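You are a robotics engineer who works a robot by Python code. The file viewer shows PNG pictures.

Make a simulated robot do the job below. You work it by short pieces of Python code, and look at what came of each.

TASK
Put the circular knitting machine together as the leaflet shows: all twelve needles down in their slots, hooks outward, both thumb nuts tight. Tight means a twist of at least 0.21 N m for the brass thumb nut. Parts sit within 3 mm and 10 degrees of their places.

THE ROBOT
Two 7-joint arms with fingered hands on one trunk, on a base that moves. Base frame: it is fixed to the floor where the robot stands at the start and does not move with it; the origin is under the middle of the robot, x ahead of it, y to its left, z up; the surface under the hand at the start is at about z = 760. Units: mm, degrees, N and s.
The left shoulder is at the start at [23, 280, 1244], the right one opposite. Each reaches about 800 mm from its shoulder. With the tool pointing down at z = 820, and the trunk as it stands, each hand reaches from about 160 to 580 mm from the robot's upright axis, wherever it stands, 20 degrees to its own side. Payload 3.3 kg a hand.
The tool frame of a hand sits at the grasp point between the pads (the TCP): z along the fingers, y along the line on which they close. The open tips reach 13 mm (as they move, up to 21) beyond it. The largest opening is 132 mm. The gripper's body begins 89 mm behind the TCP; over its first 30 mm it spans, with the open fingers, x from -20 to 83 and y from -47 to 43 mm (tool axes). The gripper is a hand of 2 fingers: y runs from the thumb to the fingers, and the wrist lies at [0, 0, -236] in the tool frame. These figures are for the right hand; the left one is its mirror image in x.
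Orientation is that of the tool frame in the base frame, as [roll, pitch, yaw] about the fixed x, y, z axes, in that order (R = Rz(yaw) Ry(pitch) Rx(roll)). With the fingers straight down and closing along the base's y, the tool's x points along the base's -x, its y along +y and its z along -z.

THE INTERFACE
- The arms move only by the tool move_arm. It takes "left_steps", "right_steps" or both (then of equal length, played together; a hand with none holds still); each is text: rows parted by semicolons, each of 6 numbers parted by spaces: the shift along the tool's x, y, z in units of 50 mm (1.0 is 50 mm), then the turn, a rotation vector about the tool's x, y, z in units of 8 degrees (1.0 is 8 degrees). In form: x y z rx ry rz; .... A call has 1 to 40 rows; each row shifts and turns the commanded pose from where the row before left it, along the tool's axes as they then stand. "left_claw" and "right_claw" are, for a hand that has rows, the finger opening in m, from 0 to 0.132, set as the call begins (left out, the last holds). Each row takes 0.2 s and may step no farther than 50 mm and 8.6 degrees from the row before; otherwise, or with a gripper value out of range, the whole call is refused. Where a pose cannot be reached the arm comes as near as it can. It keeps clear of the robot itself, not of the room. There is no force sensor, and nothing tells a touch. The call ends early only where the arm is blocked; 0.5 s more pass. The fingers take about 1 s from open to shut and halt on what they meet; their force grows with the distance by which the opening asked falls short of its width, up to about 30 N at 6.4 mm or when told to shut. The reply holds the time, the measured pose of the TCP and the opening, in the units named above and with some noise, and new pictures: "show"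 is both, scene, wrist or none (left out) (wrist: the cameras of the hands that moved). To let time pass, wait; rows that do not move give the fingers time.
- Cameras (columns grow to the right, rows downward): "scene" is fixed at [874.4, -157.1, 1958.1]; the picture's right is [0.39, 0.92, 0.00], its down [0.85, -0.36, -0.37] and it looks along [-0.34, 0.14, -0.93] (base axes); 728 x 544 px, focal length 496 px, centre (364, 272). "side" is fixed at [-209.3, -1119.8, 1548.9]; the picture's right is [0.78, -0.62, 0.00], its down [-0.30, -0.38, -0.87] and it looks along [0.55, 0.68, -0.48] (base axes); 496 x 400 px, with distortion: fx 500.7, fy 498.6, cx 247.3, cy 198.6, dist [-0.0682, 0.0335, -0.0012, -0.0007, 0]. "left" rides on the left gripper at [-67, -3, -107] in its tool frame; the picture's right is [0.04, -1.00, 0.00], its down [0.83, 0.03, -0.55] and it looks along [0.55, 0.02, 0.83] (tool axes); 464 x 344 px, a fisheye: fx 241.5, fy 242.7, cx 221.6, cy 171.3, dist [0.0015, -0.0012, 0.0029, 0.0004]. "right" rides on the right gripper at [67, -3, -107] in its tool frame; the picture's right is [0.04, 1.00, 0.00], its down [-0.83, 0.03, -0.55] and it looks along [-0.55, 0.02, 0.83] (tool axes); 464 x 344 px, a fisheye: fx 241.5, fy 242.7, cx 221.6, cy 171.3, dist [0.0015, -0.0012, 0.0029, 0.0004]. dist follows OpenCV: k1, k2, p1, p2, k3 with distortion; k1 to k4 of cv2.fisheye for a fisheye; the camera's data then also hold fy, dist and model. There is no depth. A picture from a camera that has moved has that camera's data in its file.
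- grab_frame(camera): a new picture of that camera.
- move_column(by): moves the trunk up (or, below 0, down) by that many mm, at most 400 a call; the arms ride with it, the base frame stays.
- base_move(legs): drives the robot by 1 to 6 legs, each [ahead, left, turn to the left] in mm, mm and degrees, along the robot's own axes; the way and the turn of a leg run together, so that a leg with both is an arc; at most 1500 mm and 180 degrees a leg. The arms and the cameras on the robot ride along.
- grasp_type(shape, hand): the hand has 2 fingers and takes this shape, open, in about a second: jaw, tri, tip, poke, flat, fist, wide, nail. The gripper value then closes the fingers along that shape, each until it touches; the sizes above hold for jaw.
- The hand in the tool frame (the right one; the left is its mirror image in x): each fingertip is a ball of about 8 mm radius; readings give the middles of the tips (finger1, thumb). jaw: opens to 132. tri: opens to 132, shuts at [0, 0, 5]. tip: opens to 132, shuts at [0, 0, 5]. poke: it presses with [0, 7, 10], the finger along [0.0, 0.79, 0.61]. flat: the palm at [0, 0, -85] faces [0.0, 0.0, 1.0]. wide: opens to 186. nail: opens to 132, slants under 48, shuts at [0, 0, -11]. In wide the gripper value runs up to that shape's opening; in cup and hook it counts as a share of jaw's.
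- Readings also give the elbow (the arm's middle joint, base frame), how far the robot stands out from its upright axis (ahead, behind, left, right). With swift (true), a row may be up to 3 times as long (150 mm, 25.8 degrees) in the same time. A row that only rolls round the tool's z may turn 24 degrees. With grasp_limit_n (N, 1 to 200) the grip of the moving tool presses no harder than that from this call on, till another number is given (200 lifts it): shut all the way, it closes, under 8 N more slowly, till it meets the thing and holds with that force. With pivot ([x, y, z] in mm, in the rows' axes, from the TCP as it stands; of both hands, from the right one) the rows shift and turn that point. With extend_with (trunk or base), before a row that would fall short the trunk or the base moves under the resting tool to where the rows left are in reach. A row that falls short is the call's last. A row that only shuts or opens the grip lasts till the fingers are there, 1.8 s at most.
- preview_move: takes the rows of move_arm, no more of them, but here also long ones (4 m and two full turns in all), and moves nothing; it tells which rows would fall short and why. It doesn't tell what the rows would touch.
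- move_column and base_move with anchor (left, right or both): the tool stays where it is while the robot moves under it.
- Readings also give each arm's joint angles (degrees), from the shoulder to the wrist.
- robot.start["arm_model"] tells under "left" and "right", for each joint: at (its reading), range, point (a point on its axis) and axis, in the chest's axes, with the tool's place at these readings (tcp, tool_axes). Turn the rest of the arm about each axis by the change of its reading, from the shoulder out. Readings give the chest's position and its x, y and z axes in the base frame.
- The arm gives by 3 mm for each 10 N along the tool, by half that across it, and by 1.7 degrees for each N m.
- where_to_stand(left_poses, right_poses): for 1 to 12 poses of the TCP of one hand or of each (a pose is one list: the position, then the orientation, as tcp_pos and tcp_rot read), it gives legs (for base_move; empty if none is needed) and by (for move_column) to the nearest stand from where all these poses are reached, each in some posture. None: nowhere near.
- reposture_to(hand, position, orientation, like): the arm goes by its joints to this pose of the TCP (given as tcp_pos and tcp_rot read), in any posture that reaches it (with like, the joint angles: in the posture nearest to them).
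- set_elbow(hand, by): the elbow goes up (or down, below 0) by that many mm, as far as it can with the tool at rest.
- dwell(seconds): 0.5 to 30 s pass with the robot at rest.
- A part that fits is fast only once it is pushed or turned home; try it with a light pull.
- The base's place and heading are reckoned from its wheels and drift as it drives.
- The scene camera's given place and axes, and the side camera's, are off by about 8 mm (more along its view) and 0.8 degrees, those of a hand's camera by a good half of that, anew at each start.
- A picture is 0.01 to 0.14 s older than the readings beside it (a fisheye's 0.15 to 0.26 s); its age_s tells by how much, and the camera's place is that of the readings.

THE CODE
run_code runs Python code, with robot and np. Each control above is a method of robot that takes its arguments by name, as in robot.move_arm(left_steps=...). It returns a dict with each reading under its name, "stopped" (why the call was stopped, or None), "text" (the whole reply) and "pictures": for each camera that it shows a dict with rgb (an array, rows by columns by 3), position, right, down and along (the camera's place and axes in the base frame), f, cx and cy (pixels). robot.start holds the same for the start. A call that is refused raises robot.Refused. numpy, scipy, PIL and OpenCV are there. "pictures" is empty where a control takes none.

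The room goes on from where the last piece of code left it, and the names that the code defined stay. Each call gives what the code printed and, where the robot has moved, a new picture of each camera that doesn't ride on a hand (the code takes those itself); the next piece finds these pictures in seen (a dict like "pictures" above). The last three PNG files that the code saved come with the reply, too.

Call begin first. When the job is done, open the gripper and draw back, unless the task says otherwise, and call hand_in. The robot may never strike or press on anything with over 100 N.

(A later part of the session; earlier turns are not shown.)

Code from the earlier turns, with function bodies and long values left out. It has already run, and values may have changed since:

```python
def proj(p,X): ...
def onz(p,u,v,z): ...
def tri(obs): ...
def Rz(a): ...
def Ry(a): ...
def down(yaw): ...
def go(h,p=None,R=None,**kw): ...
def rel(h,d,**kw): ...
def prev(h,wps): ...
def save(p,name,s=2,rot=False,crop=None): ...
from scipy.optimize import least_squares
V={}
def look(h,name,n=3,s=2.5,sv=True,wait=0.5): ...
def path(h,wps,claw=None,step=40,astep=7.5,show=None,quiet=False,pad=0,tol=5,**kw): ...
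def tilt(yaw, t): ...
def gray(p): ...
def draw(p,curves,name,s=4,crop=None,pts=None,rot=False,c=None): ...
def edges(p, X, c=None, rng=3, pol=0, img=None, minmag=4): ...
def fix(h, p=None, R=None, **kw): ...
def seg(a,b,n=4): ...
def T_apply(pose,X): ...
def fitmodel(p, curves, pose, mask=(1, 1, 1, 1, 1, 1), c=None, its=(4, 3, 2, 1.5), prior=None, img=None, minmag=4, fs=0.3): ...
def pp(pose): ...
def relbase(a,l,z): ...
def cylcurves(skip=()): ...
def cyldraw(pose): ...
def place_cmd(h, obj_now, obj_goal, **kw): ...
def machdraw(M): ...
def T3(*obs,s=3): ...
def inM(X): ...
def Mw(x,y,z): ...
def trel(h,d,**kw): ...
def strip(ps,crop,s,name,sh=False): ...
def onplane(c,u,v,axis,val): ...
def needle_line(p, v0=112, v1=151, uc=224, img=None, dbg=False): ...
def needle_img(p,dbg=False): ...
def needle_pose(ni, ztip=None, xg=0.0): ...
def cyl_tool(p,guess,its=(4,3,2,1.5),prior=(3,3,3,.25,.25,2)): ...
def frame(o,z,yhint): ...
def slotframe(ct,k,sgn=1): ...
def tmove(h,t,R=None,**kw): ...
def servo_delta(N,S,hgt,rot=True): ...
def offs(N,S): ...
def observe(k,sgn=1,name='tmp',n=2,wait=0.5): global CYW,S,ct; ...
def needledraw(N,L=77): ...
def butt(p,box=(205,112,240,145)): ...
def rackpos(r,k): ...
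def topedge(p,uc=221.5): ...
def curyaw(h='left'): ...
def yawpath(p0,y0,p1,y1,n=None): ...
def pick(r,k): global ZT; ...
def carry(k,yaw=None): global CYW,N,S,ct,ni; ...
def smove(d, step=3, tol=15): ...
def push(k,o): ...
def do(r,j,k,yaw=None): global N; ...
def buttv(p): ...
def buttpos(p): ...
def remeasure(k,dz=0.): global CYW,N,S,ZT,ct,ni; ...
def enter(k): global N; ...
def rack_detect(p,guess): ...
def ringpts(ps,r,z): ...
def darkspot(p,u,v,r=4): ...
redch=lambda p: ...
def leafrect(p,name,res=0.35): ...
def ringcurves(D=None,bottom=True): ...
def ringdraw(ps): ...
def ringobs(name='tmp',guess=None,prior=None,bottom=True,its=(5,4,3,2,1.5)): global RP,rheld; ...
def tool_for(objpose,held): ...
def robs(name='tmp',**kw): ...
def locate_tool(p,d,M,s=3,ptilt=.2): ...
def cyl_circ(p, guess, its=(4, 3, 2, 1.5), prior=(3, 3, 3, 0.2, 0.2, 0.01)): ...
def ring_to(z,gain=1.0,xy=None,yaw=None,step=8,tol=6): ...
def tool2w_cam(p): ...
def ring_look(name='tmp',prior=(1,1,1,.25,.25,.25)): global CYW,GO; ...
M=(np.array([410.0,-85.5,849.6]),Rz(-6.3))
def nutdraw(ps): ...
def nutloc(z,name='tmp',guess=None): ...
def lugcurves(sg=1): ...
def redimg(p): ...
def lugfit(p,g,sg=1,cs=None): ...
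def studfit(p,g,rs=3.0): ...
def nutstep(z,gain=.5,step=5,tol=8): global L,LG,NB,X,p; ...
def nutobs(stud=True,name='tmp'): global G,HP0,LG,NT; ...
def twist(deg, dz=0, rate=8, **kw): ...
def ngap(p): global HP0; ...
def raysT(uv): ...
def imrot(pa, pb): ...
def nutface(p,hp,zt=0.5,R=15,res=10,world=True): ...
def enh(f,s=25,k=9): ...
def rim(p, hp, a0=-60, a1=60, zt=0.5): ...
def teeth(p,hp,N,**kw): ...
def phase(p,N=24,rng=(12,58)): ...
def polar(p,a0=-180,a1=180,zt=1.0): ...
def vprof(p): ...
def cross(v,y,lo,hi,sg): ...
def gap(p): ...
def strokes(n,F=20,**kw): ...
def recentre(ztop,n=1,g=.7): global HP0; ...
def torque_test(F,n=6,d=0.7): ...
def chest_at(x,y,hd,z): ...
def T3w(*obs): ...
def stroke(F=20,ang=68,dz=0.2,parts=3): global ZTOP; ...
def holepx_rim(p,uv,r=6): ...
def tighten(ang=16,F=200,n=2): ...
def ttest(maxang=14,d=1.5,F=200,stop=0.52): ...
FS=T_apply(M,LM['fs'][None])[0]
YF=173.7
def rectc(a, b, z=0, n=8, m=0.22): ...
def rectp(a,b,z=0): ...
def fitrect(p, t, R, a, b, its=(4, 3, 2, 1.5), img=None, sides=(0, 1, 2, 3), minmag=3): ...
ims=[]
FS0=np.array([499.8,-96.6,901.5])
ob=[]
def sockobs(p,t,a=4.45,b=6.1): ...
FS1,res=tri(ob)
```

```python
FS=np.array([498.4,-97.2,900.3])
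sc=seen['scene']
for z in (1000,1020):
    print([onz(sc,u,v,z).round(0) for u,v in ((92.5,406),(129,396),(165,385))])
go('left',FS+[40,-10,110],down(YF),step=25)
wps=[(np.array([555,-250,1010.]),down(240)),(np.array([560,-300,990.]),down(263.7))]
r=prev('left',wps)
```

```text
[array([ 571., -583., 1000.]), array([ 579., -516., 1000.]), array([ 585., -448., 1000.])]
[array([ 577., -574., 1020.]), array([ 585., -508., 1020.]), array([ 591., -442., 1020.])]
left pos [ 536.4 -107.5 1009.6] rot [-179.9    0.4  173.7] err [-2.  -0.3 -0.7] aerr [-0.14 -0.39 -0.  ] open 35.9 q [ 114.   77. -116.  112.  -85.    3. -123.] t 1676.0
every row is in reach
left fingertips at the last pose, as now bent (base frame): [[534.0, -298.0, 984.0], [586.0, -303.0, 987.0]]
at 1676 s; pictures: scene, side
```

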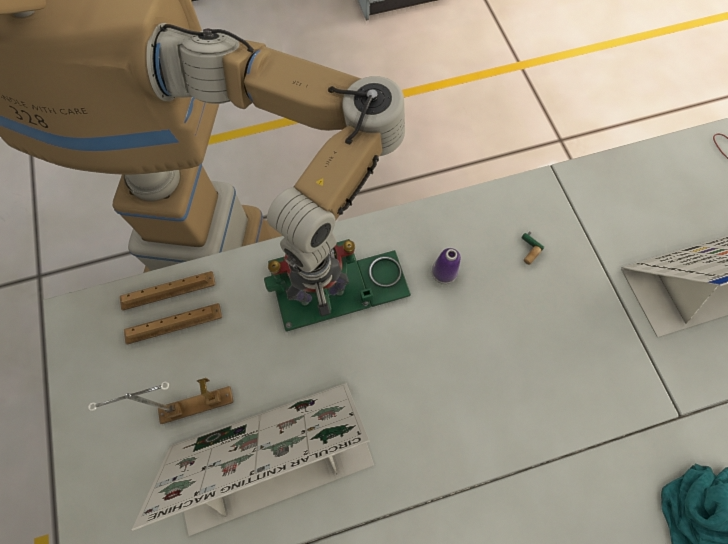

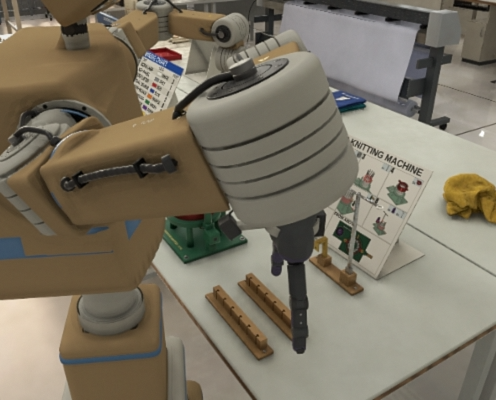

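```python
wps=[(np.array([555,-230,1010.]),down(235)),(np.array([570,-310,1000.]),tilt(263.7,30))]
r=prev('left',wps)
path('left',wps,step=25)
p=look('left','g1',s=3)
wps=[(np.array([575,-335,870.]),tilt(263.7,35))]
r=prev('left',wps)
path('left',wps,step=25)
p=look('left','g2',s=3)
```

```text
every row is in reach
left fingertips at the last pose, as now bent (base frame): [[543.0, -311.0, 995.0], [596.0, -315.0, 997.0]]
left pos [ 569.  -309.4 1002.2] rot [179.9 -29.7 -96.4] err [-1.   0.6  2.2] aerr [ 0.31  0.05 -0.15] open 35.9 q [  98.   64. -109.   99.  -51.   16.  -27.] t 1679.5
every row is in reach
left fingertips at the last pose, as now bent (base frame): [[549.0, -336.0, 866.0], [601.0, -341.0, 867.0]]
left pos [ 575.  -335.4  870. ] rot [-179.9  -34.8  -96.5] err [ 0.  -0.4  0. ] aerr [ 0.19 -0.1  -0.14] open 35.9 q [  74.   54. -110.   81.  -28.   17.  -36.] t 1681.7
at 1682 s; pictures: scene, side, g1.png, g2.png
```

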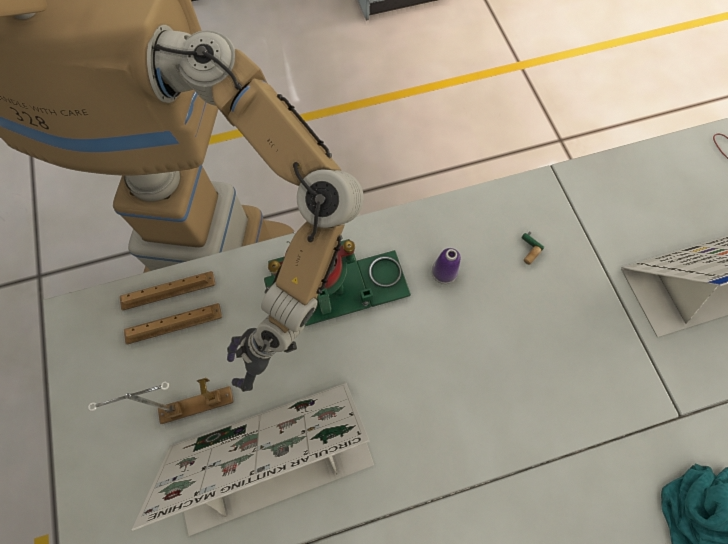

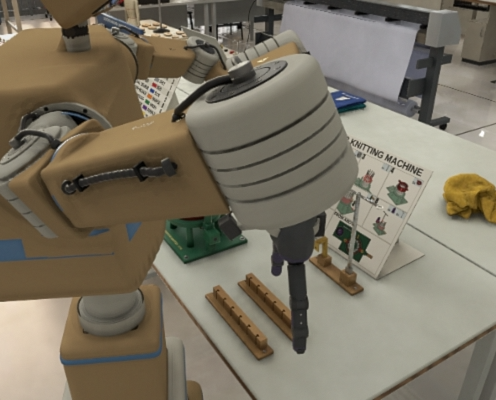

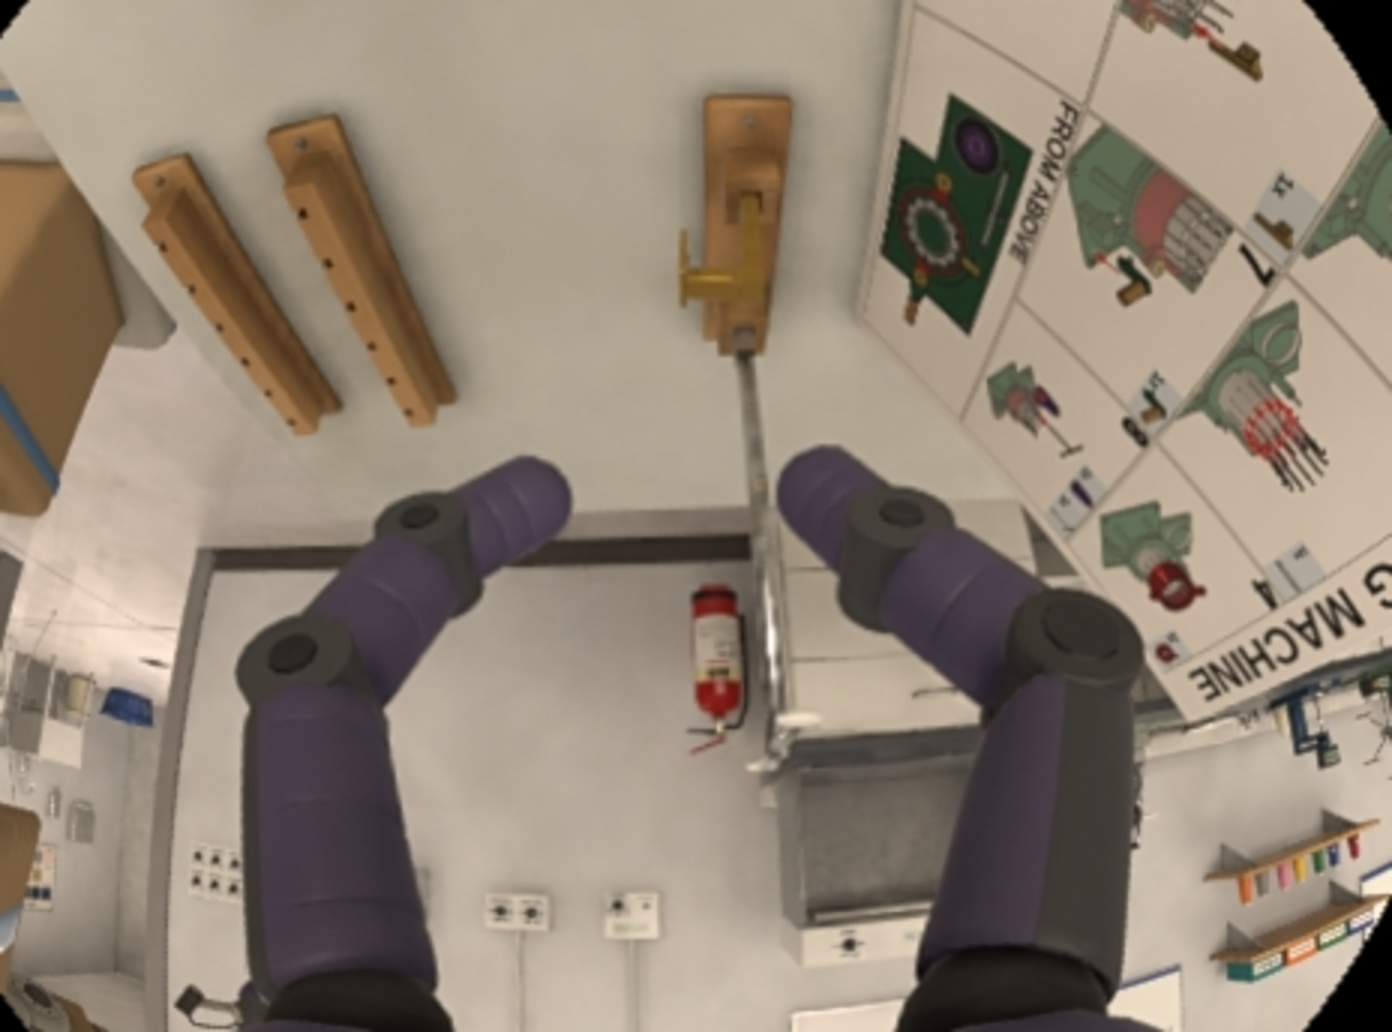

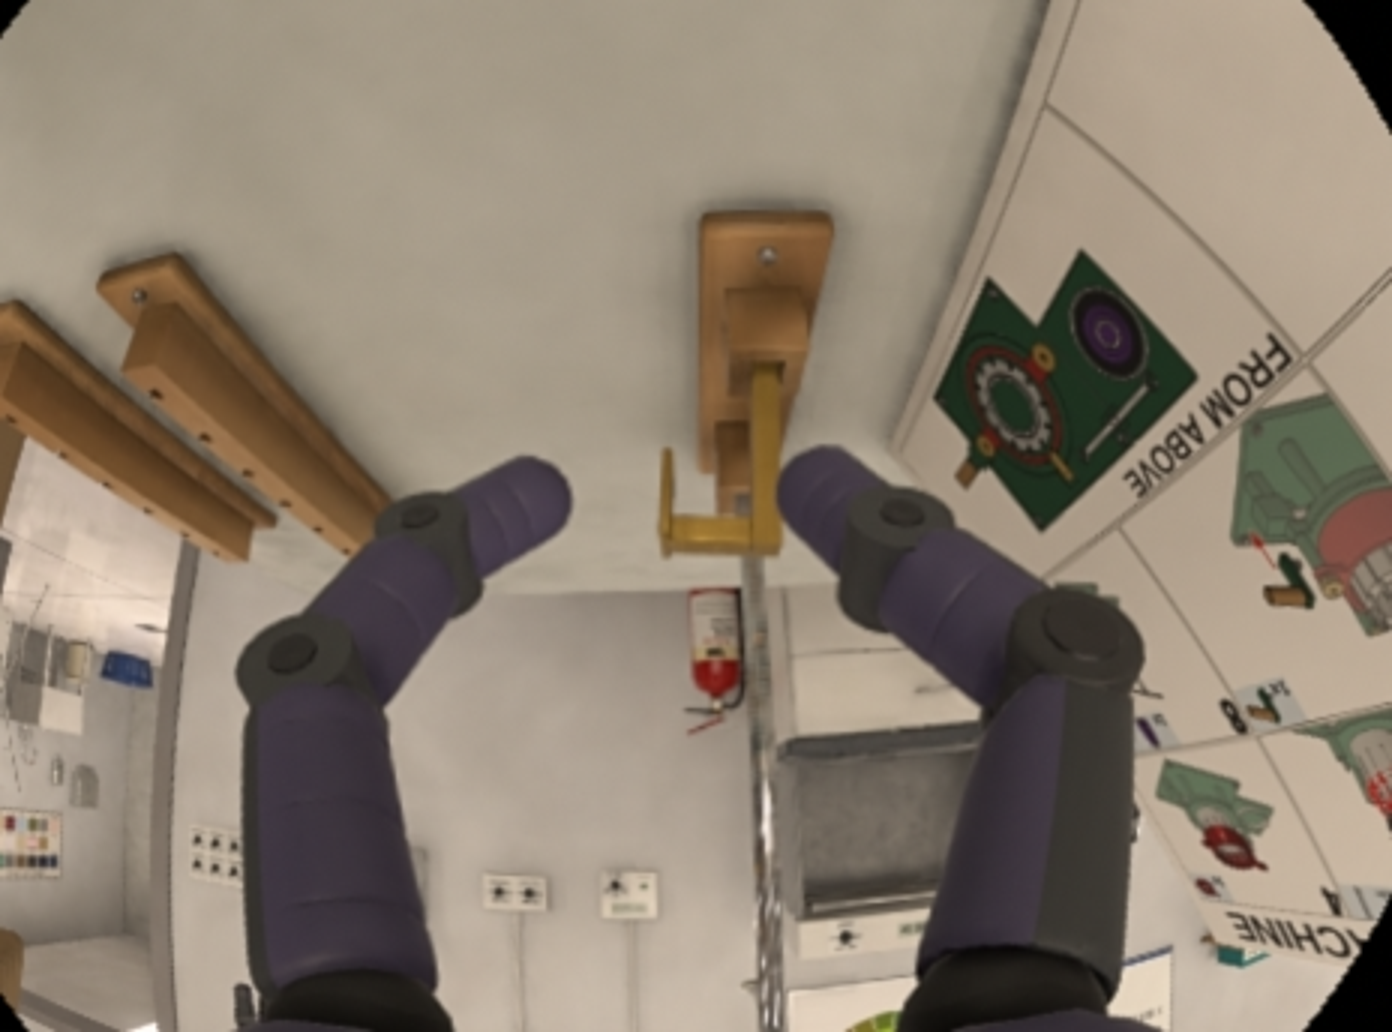

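```python
wps=[(np.array([540,-320,960.]),tilt(280,25)),(np.array([500,-370,980.]),tilt(325,30)),(np.array([500,-410,985.]),tilt(353.7,35))]
r=prev('left',wps)
path('left',wps,step=25)
p=look('left','g3',s=3)
wps=[(np.array([520,-405,870.]),tilt(353.7,30))]
r=prev('left',wps)
path('left',wps,step=25)
p=look('left','g4',s=3)
```

```text
every row is in reach
left fingertips at the last pose, as now bent (base frame): [[500.0, -437.0, 980.0], [505.0, -384.0, 982.0]]
left pos [ 499.9 -411.2  986.4] rot [-179.8  -35.2   -6.6] err [-0.1 -1.2  1.4] aerr [ 0.14 -0.22 -0.18] open 35.9 q [ 105.    3. -124.  117.  -80.  -26.  140.] t 1686.3
every row is in reach
left fingertips at the last pose, as now bent (base frame): [[520.0, -432.0, 865.0], [525.0, -379.0, 867.0]]
left pos [ 519.5 -405.2  868.8] rot [-179.6  -30.3   -6.6] err [-0.5 -0.2 -1.2] aerr [ 0.31 -0.34 -0.1 ] open 35.9 q [  86.    9. -128.   97.  -65.  -37.  116.] t 1688.2
at 1689 s; pictures: scene, side, g3.png, g4.png
```

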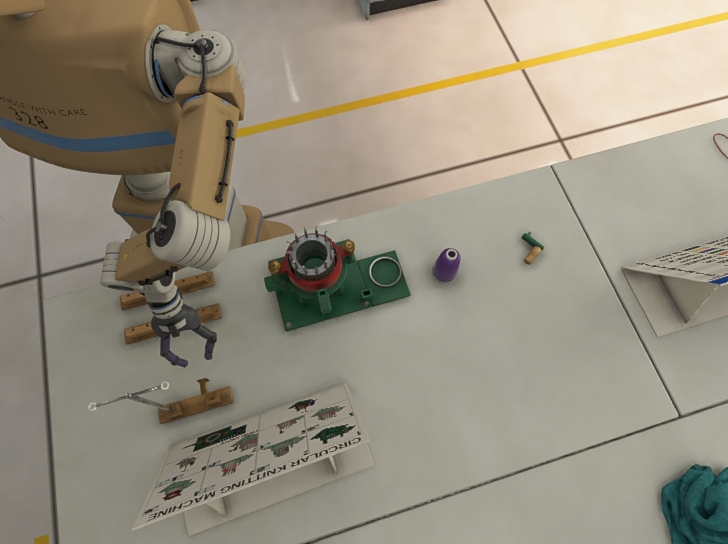

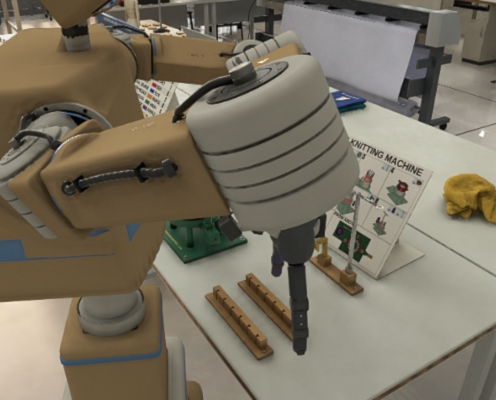

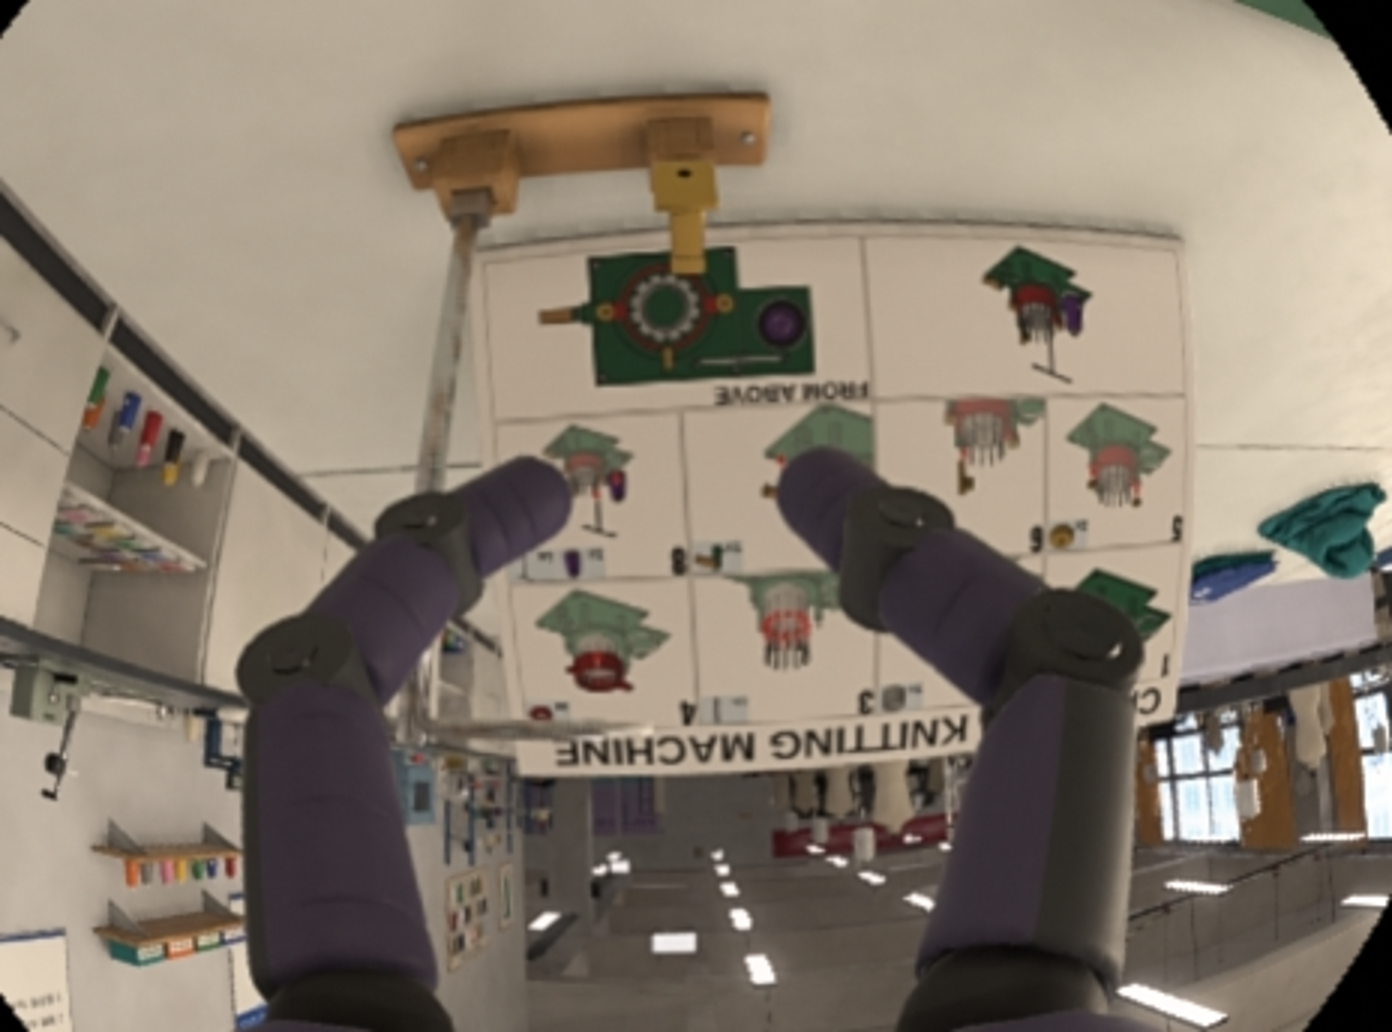

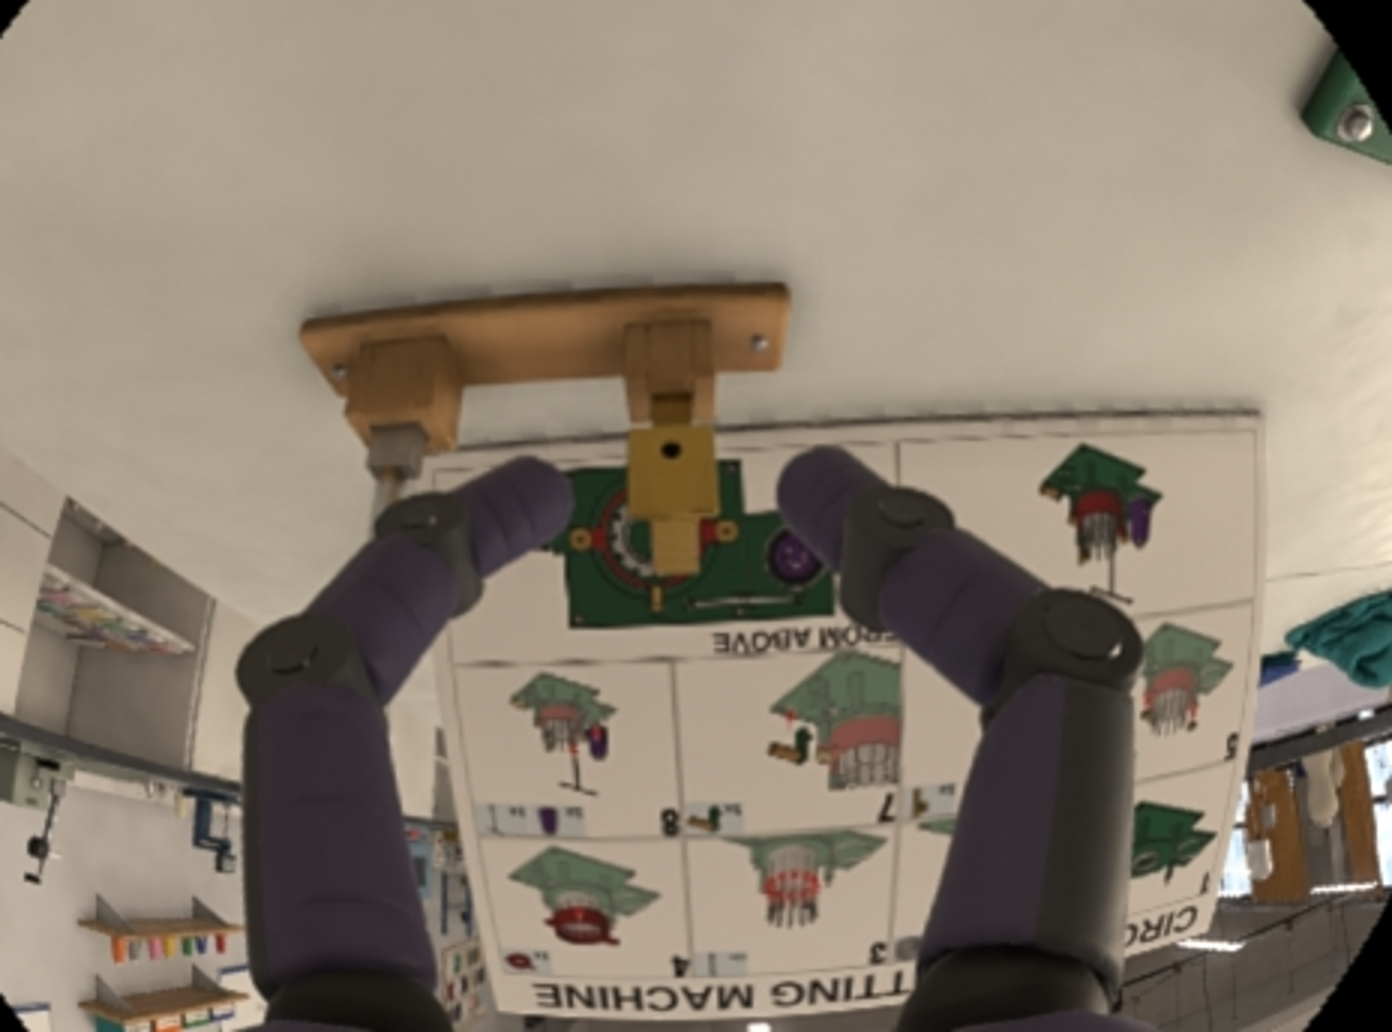

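```python
scr=T3w(('g1',750,122),('g2',768,256),('g3',748,139),('g4',759,344))
scr2=T3w(('g3',421,166),('g4',339,373))
hole=T3w(('g3',684,173),('g4',671,450))
print('crossbar end');T3w(('g1',800,718),('g3',655,728))
print('mast top');T3w(('g1',777,745),('g3',420,735))
print('mast collar');T3w(('g1',744,338),('g3',470,208),('g4',396,450))
print('plate top +y corner');T3w(('g2',661,535),('g3',717,207),('g4',719,513))
print('plate bottom +y corner');T3w(('g2',664,451),('g3',714,163),('g4',713,427),('g1',680,231))
print('rear top +y');T3w(('g2',780,541),('g3',705,271),('g4',698,572))
save(V['g2'],'a',14,crop=(210,85,280,195));save(V['g4'],'b',12,crop=(195,95,260,200));save(V['g1'],'c',12,crop=(215,25,275,125))
```

```text
[ 599.7 -384.5  771.5] [[0.4, 0.0], [-0.2, 0.2], [-0.2, -0.6], [0.4, 0.5]]
[ 585.6 -535.   769.9] [[-0.5, -0.3], [0.6, 0.4]]
[ 564.7 -411.2  830.6] [[-0.3, -0.0], [0.4, 0.0]]
crossbar end
[ 593.2 -429.5 1015.8] [[-0.1, -0.8], [-0.1, 0.9]]
mast top
[ 585.9 -500.4 1016.1] [[0.1, 1.2], [0.3, -1.6]]
mast collar
[ 586.9 -503.8  804.3] [[0.8, 2.0], [0.5, -1.3], [1.3, -1.4]]
plate top +y corner
[ 564.4 -400.2  849.8] [[0.4, 0.2], [-0.0, -0.5], [0.1, 0.3]]
plate bottom +y corner
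[ 564.8 -400.1  825.3] [[-0.8, 0.5], [-0.3, -0.8], [0.5, 0.6], [0.9, -0.1]]
rear top +y
[ 596.1 -408.2  851.6] [[0.5, 0.7], [-0.5, -0.4], [0.8, -0.3]]
at 1689 s; pictures: a.png, b.png, c.png
```

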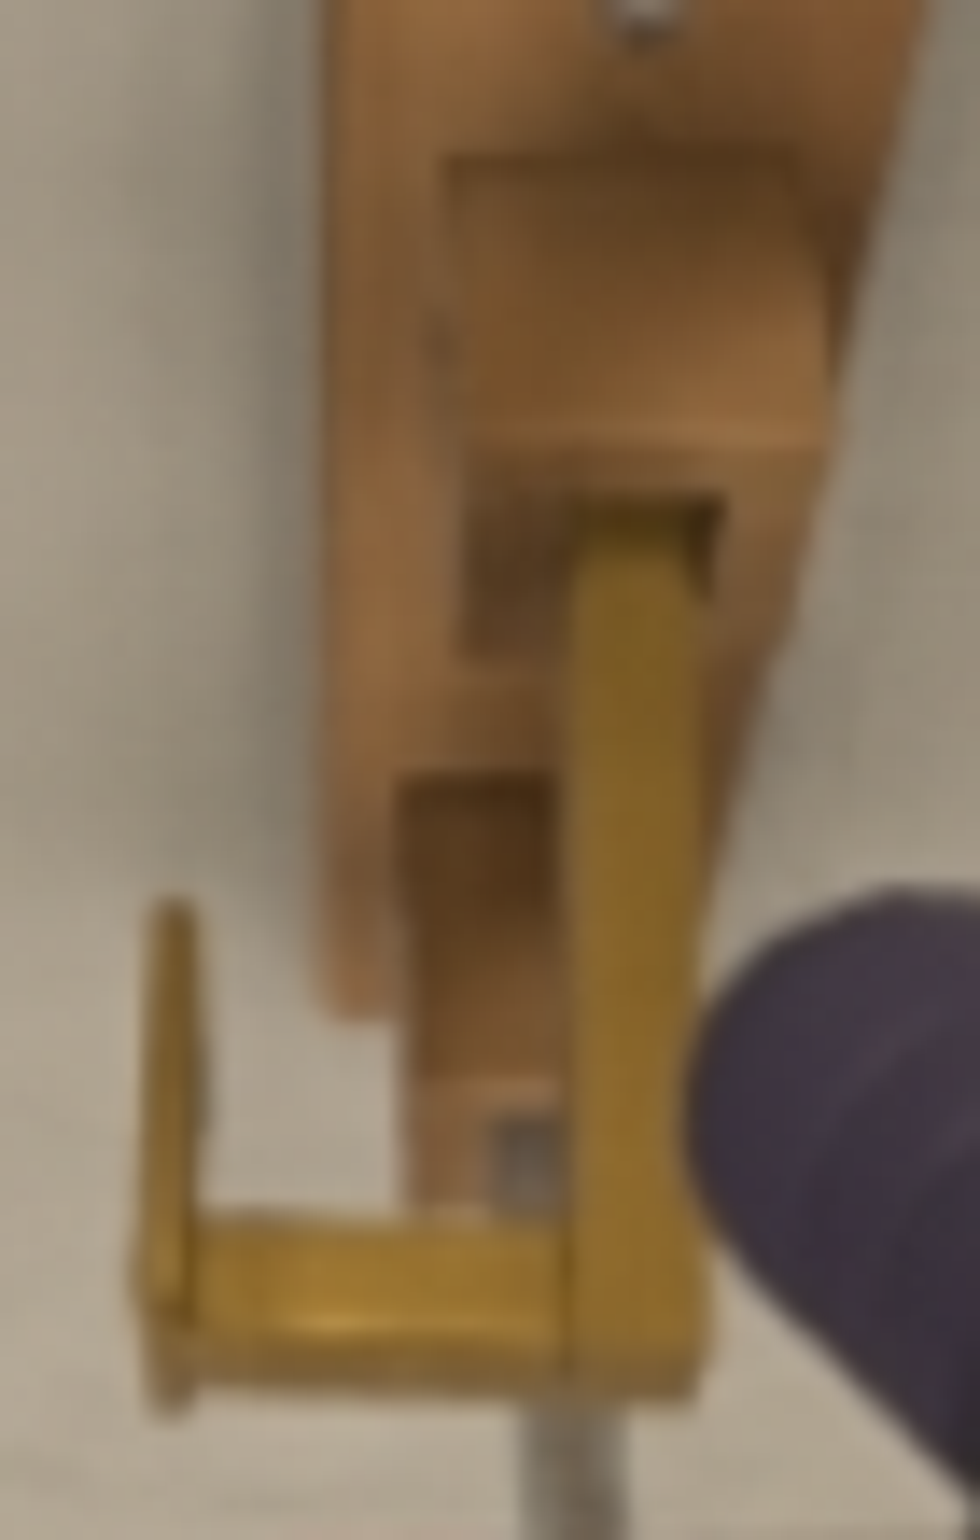

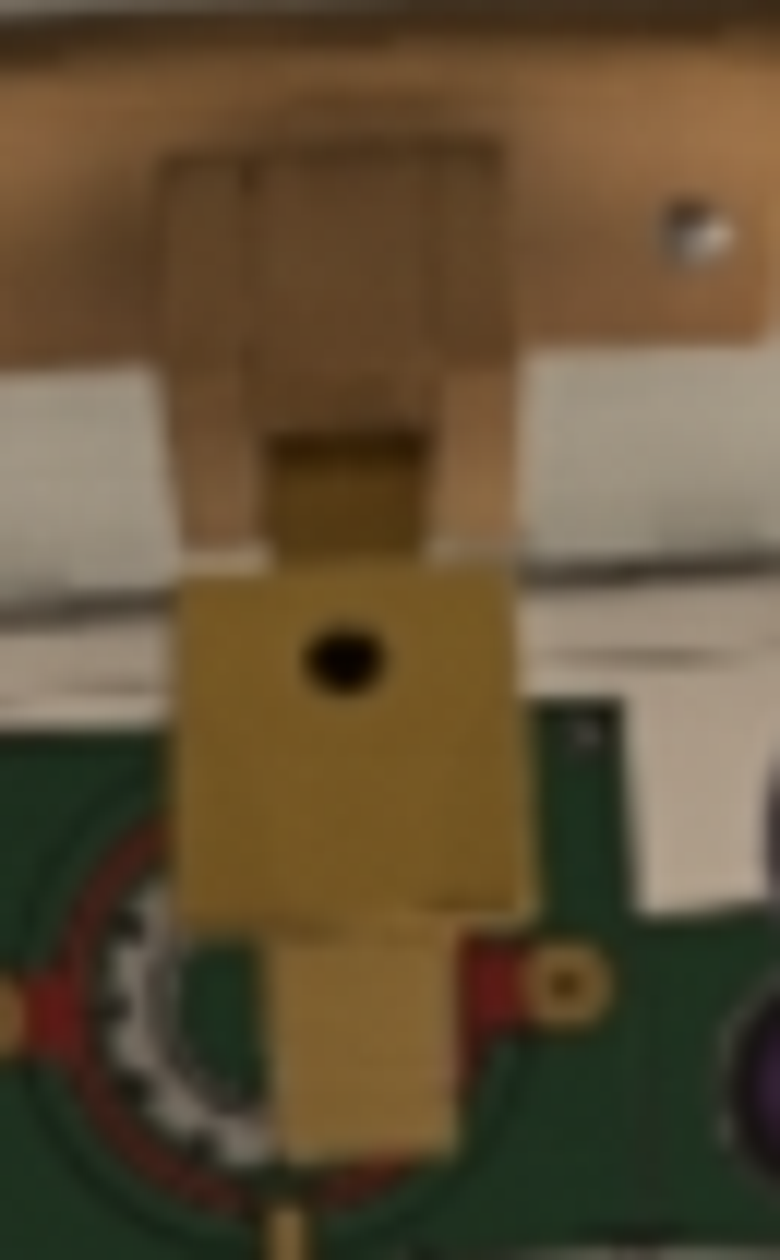

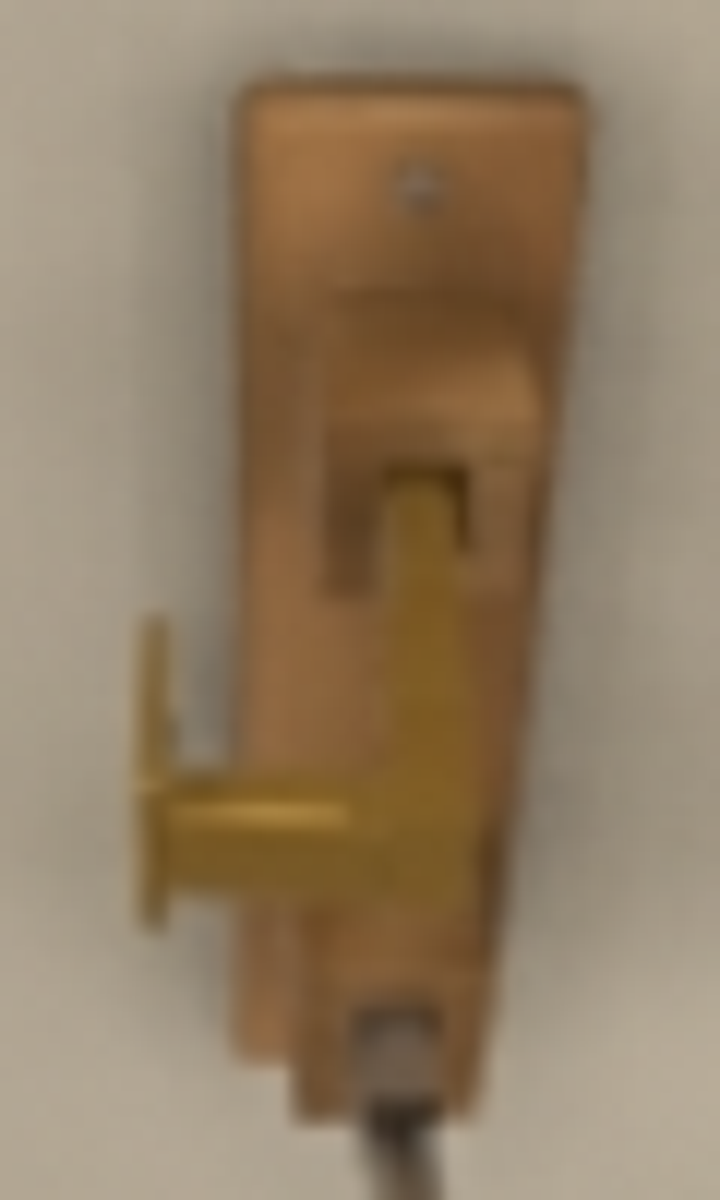

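```python
FD=dict(a=4.,b=6.,L=83.,ah=8.,px=-29.,pt=3.,pw=11.,ph=24.5)
def box(x0,x1,y0,y1,z0,z1):
    P=lambda x,y,z:np.array([x,y,z],float);E=[]
    for y in (y0,y1):
        for z in (z0,z1): E.append(seg(P(x0,y,z),P(x1,y,z),4))
    for x in (x0,x1):
        for z in (z0,z1): E.append(seg(P(x,y0,z),P(x,y1,z),4))
    for x in (x0,x1):
        for y in (y0,y1): E.append(seg(P(x,y,z0),P(x,y,z1),8))
    return E
def feeddraw(ps,D=FD):
    E=[(e,(0,255,0)) for e in box(-D['a'],D['a'],-D['b'],D['b'],-D['L'],0)]+[(e,(255,0,0)) for e in box(D['px']+D['pt'],-D['a'],-D['b'],D['b'],-D['ah'],0)]+[(e,(0,160,255)) for e in box(D['px'],D['px']+D['pt'],-D['pw'],D['pw'],-D['ph'],0)]
    return [(T_apply(ps,e),c) for e,c in E]
syaw=np.degrees(np.arctan2(*(scr-scr2)[[1,0]]))-90;print(syaw)
FP=(np.array([592.2,-413.8,851.2]),Rz(syaw)@Ry(-2.2))
a=draw(V['g2'],feeddraw(FP),None,s=9,crop=(210,85,280,195),c=tool2w_cam(V['g2']))
b=draw(V['g4'],feeddraw(FP),None,s=9,crop=(195,90,255,200),c=tool2w_cam(V['g4']))
save(np.hstack([a,b]),'a',1)
```

```text
-5.339056942051997
at 1689 s; pictures: a.png
```

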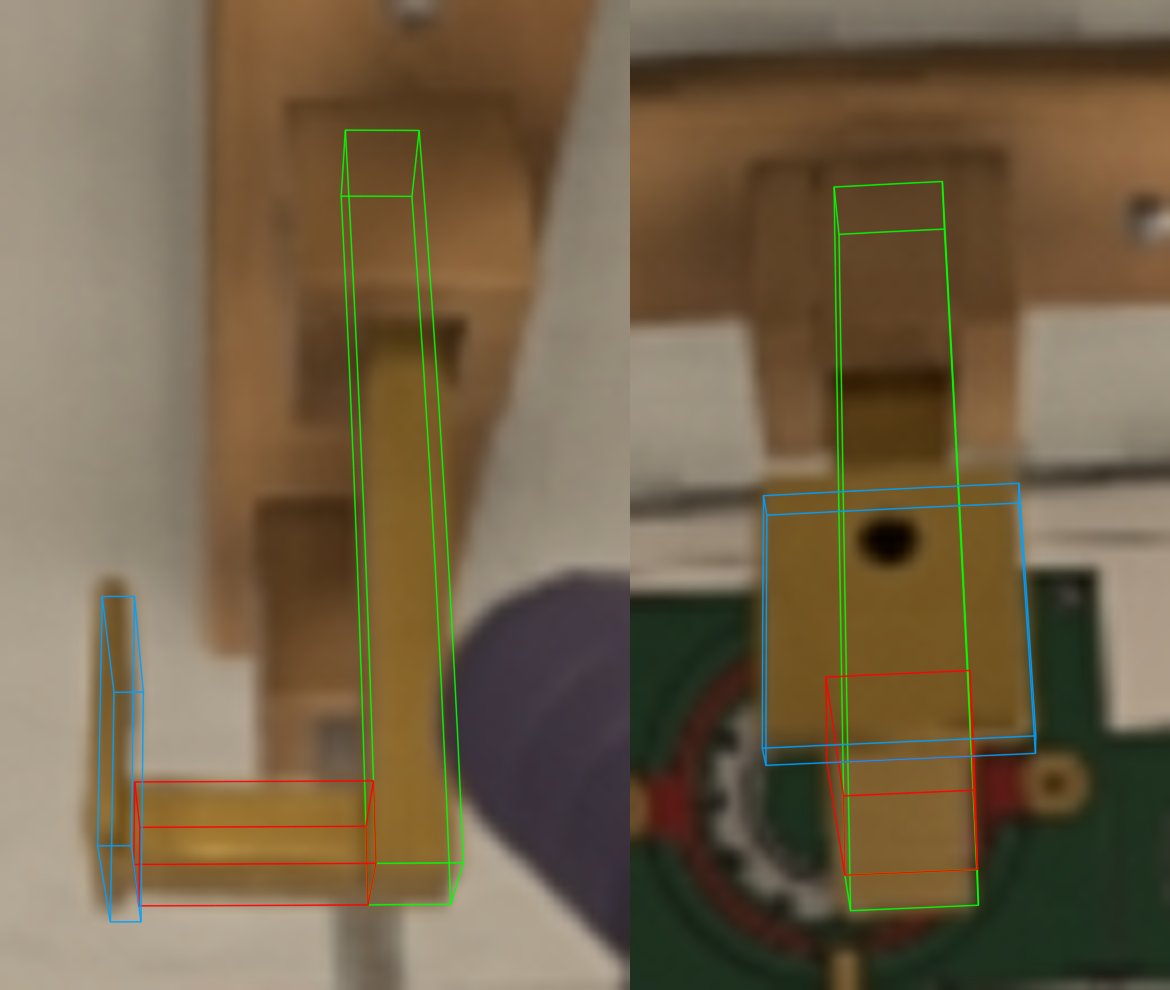

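```python
FP=(np.array([591.3,-413.9,850.8]),Rz(syaw)@Ry(-3.5))
YS=180+syaw
ex=Rz(syaw)[:,0]
RF=tilt(YS,-22)
GP=T_apply(FP,np.array([[0,0,-15.]]))[0]      # where the tip centres go
TCPF=GP-RF@np.array([0,-0.3,4.5]);print(TCPF,RF[:,2])
wps=[(np.array([490,-370,900.]),tilt(345,15)),(np.array([480,-330,920.]),down(300))]+yawpath([480,-330,920.],300,[490,-350,900.],YS)+[(TCPF-ex*85+[0,0,20],RF)]
r=prev('left',wps+[(TCPF,RF),(TCPF+[0,0,32],RF),(TCPF+[-30,60,32],RF)])
```

```text
[ 590.56 -413.53  840.  ] [ 0.37 -0.03 -0.93]
every row is in reach
left fingertips at the last pose, as now bent (base frame): [[566.0, -329.0, 868.0], [560.0, -381.0, 869.0]]
at 1689 s; pictures: scene, side
```

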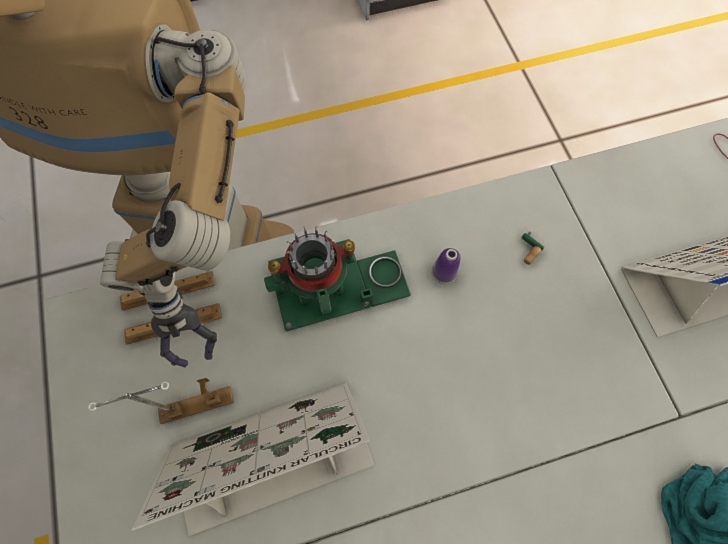

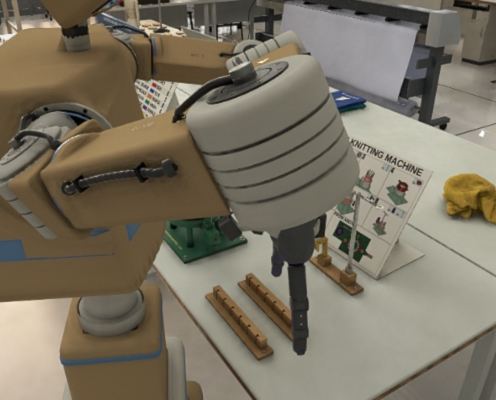

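```python
path('left',wps,claw=44,step=25)
go('left',TCPF-ex*50+[0,0,3],RF,step=12)
p=look('left','g5',sv=False);draw(p,feeddraw(FP),'a',s=3,c=tool2w_cam(p))
```

```text
left pos [ 505.5 -405.1  860.5] rot [179.6  22.2 174.4] err [-0.43  0.52  0.5 ] aerr [ 0.35 -0.23 -0.11] open 43.2 q [  88.   11. -128.   96.  -60.  -27.  -69.] t 1695.4
left pos [ 541.7 -409.5  842.9] rot [179.5  22.2 174.4] err [ 0.92 -0.62 -0.1 ] aerr [ 0.44 -0.24 -0.07] open 43.2 q [  83.   13. -125.   84.  -56.  -26.  -82.] t 1696.6
at 1697 s; pictures: scene, side, a.png
```

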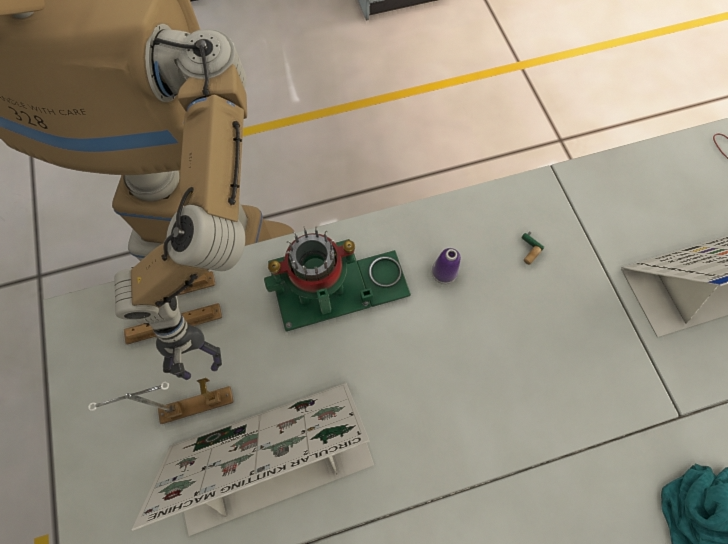

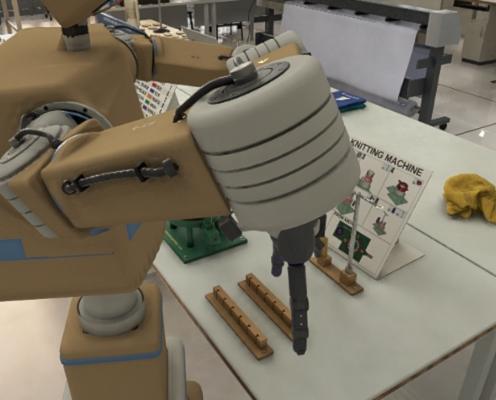

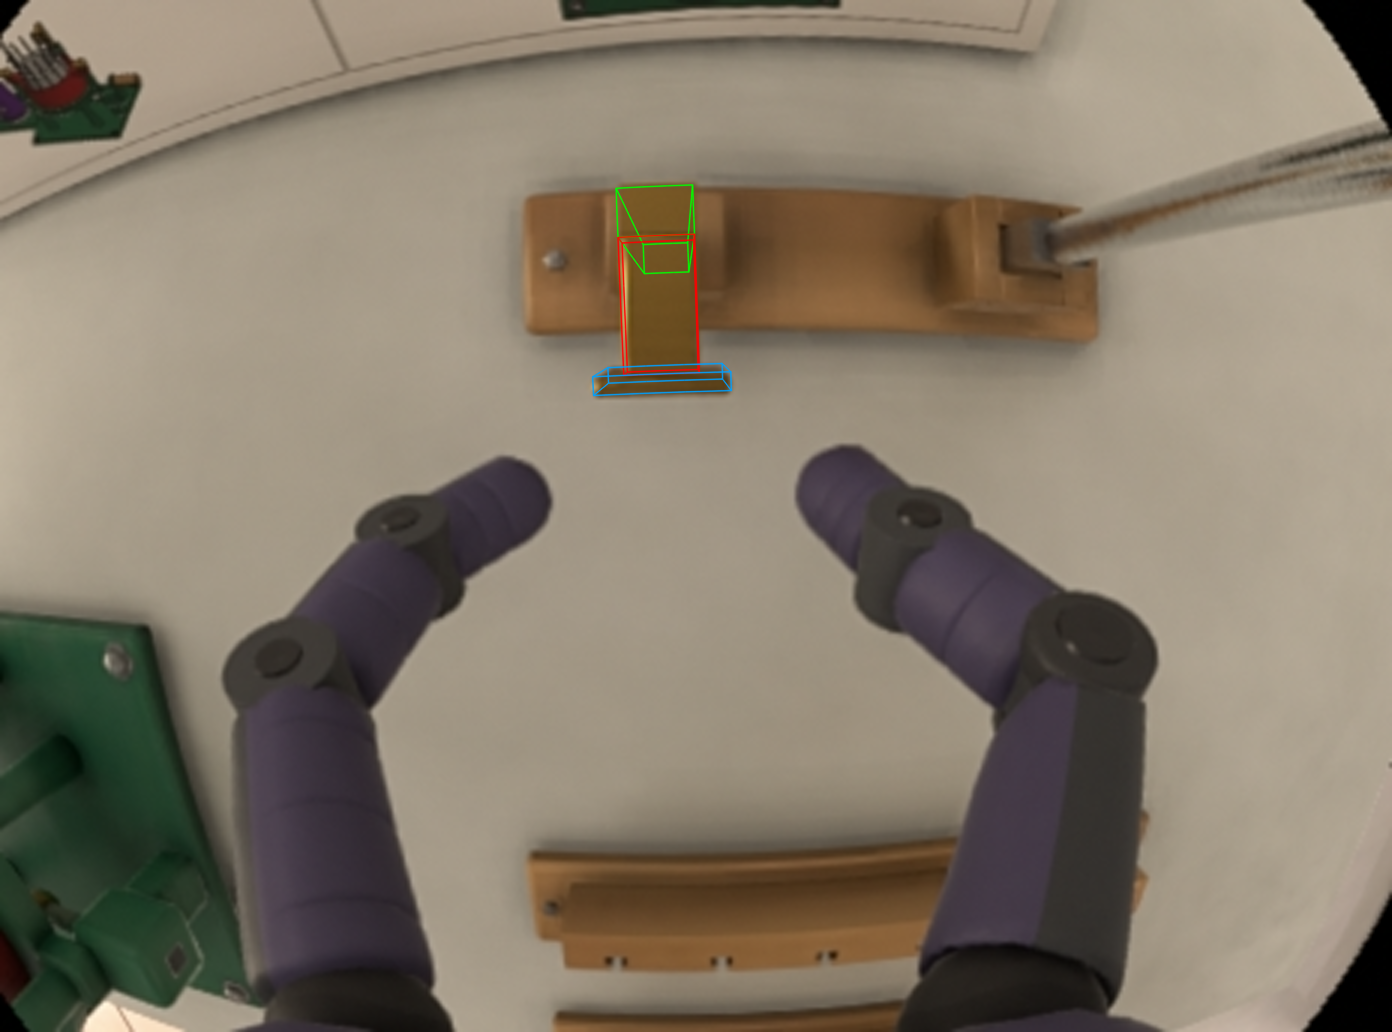

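```python
def feedcurves(D=FD,tip=False):
    a,b,px,pt,pw=D['a'],D['b'],D['px'],D['pt'],D['pw'];cs=[]
    for s in (1,-1):
        cs.append((seg([px+pt+2,s*b,0],[-12,s*b,0],10),0))
        cs.append((seg([px+pt,s*(b+1.2),0],[px+pt,s*(pw-1),0],3),0))
        cs.append((seg([px+.8,s*pw,0],[px+pt-.8,s*pw,0],3),0))
    cs.append((seg([px,-pw+1.5,0],[px,pw-1.5,0],10),0))
    return cs
def yellow(p):
    a=p['rgb'].astype(float);return 255*a[...,2]/(a[...,0]+a[...,1]+a[...,2]+1)*1.5
def feedfit(p,guess,cs=None,prior=(2,2,1,.5,.5,2),mask=(1,1,1,1,1,1),its=(4,3,2,1.5),img=None):
    ps,e,n=fitmodel(p,cs or feedcurves(),guess,c=tool2w_cam(p),img=gray(p) if img is None else img,its=its,prior=prior,minmag=3,mask=mask);return ps,e,n
ps,e,n=feedfit(p,FP,mask=(1,1,0,0,0,1));print(pp(ps),e,n)
FP=ps;GP=T_apply(FP,np.array([[0,0,-15.]]))[0];TCPF=GP-RF@np.array([0,-0.3,4.5])
fix('left',TCPF-ex*15,RF,step=8)
p=look('left','g6',sv=False);ps,e,n=feedfit(p,FP,mask=(1,1,0,0,0,1));print(pp(ps),e,n)
GP=T_apply(ps,np.array([[0,0,-15.]]))[0];pm,Rm=p['tcp'];d=GP-(pm+Rm@np.array([0,-0.3,4.5]));print(d)
rel('left',d,step=5)
p=look('left','g7',sv=False);ps,e,n=feedfit(p,FP,mask=(1,1,0,0,0,1));print(pp(ps),e,n)
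GP=T_apply(ps,np.array([[0,0,-15.]]))[0];pm,Rm=p['tcp'];d=GP-(pm+Rm@np.array([0,-0.3,4.5]));print(d)
save(np.hstack([draw(p,[],None,s=6,crop=(165,100,285,250),c=tool2w_cam(p)),draw(p,feeddraw(ps),None,s=6,crop=(165,100,285,250),c=tool2w_cam(p))]),'a',1);save(p,'b',2.5)
```

```text
[ 590.8  -414.13  850.8     0.     -3.5    -5.89] 0.10870896169644373 30
left pos [ 573.8 -412.2  841.4] rot [180.   22.1 174.7] err [-1.32  0.17  1.4 ] aerr [-0.01 -0.1   0.04] open 43.2 q [  83.   14. -126.   77.  -52.  -21.  -89.] t 1698.5
[ 590.3  -414.13  850.8    -0.     -3.5    -6.1 ] 0.14265233238619823 39
[15.45 -1.76 -1.21]
left pos [ 590.  -413.7  839.9] rot [-179.8   22.   174.5] err [-0.57  0.44  1.11] aerr [-0.18  0.02 -0.24] open 43.2 q [  82.   15. -123.   73.  -53.  -20.  -94.] t 1700.1
[ 590.71 -414.    850.8     0.     -3.5    -5.81] 0.08088209307659315 33
[0.06 0.07 0.1 ]
at 1701 s; pictures: scene, side, a.png, b.png
```

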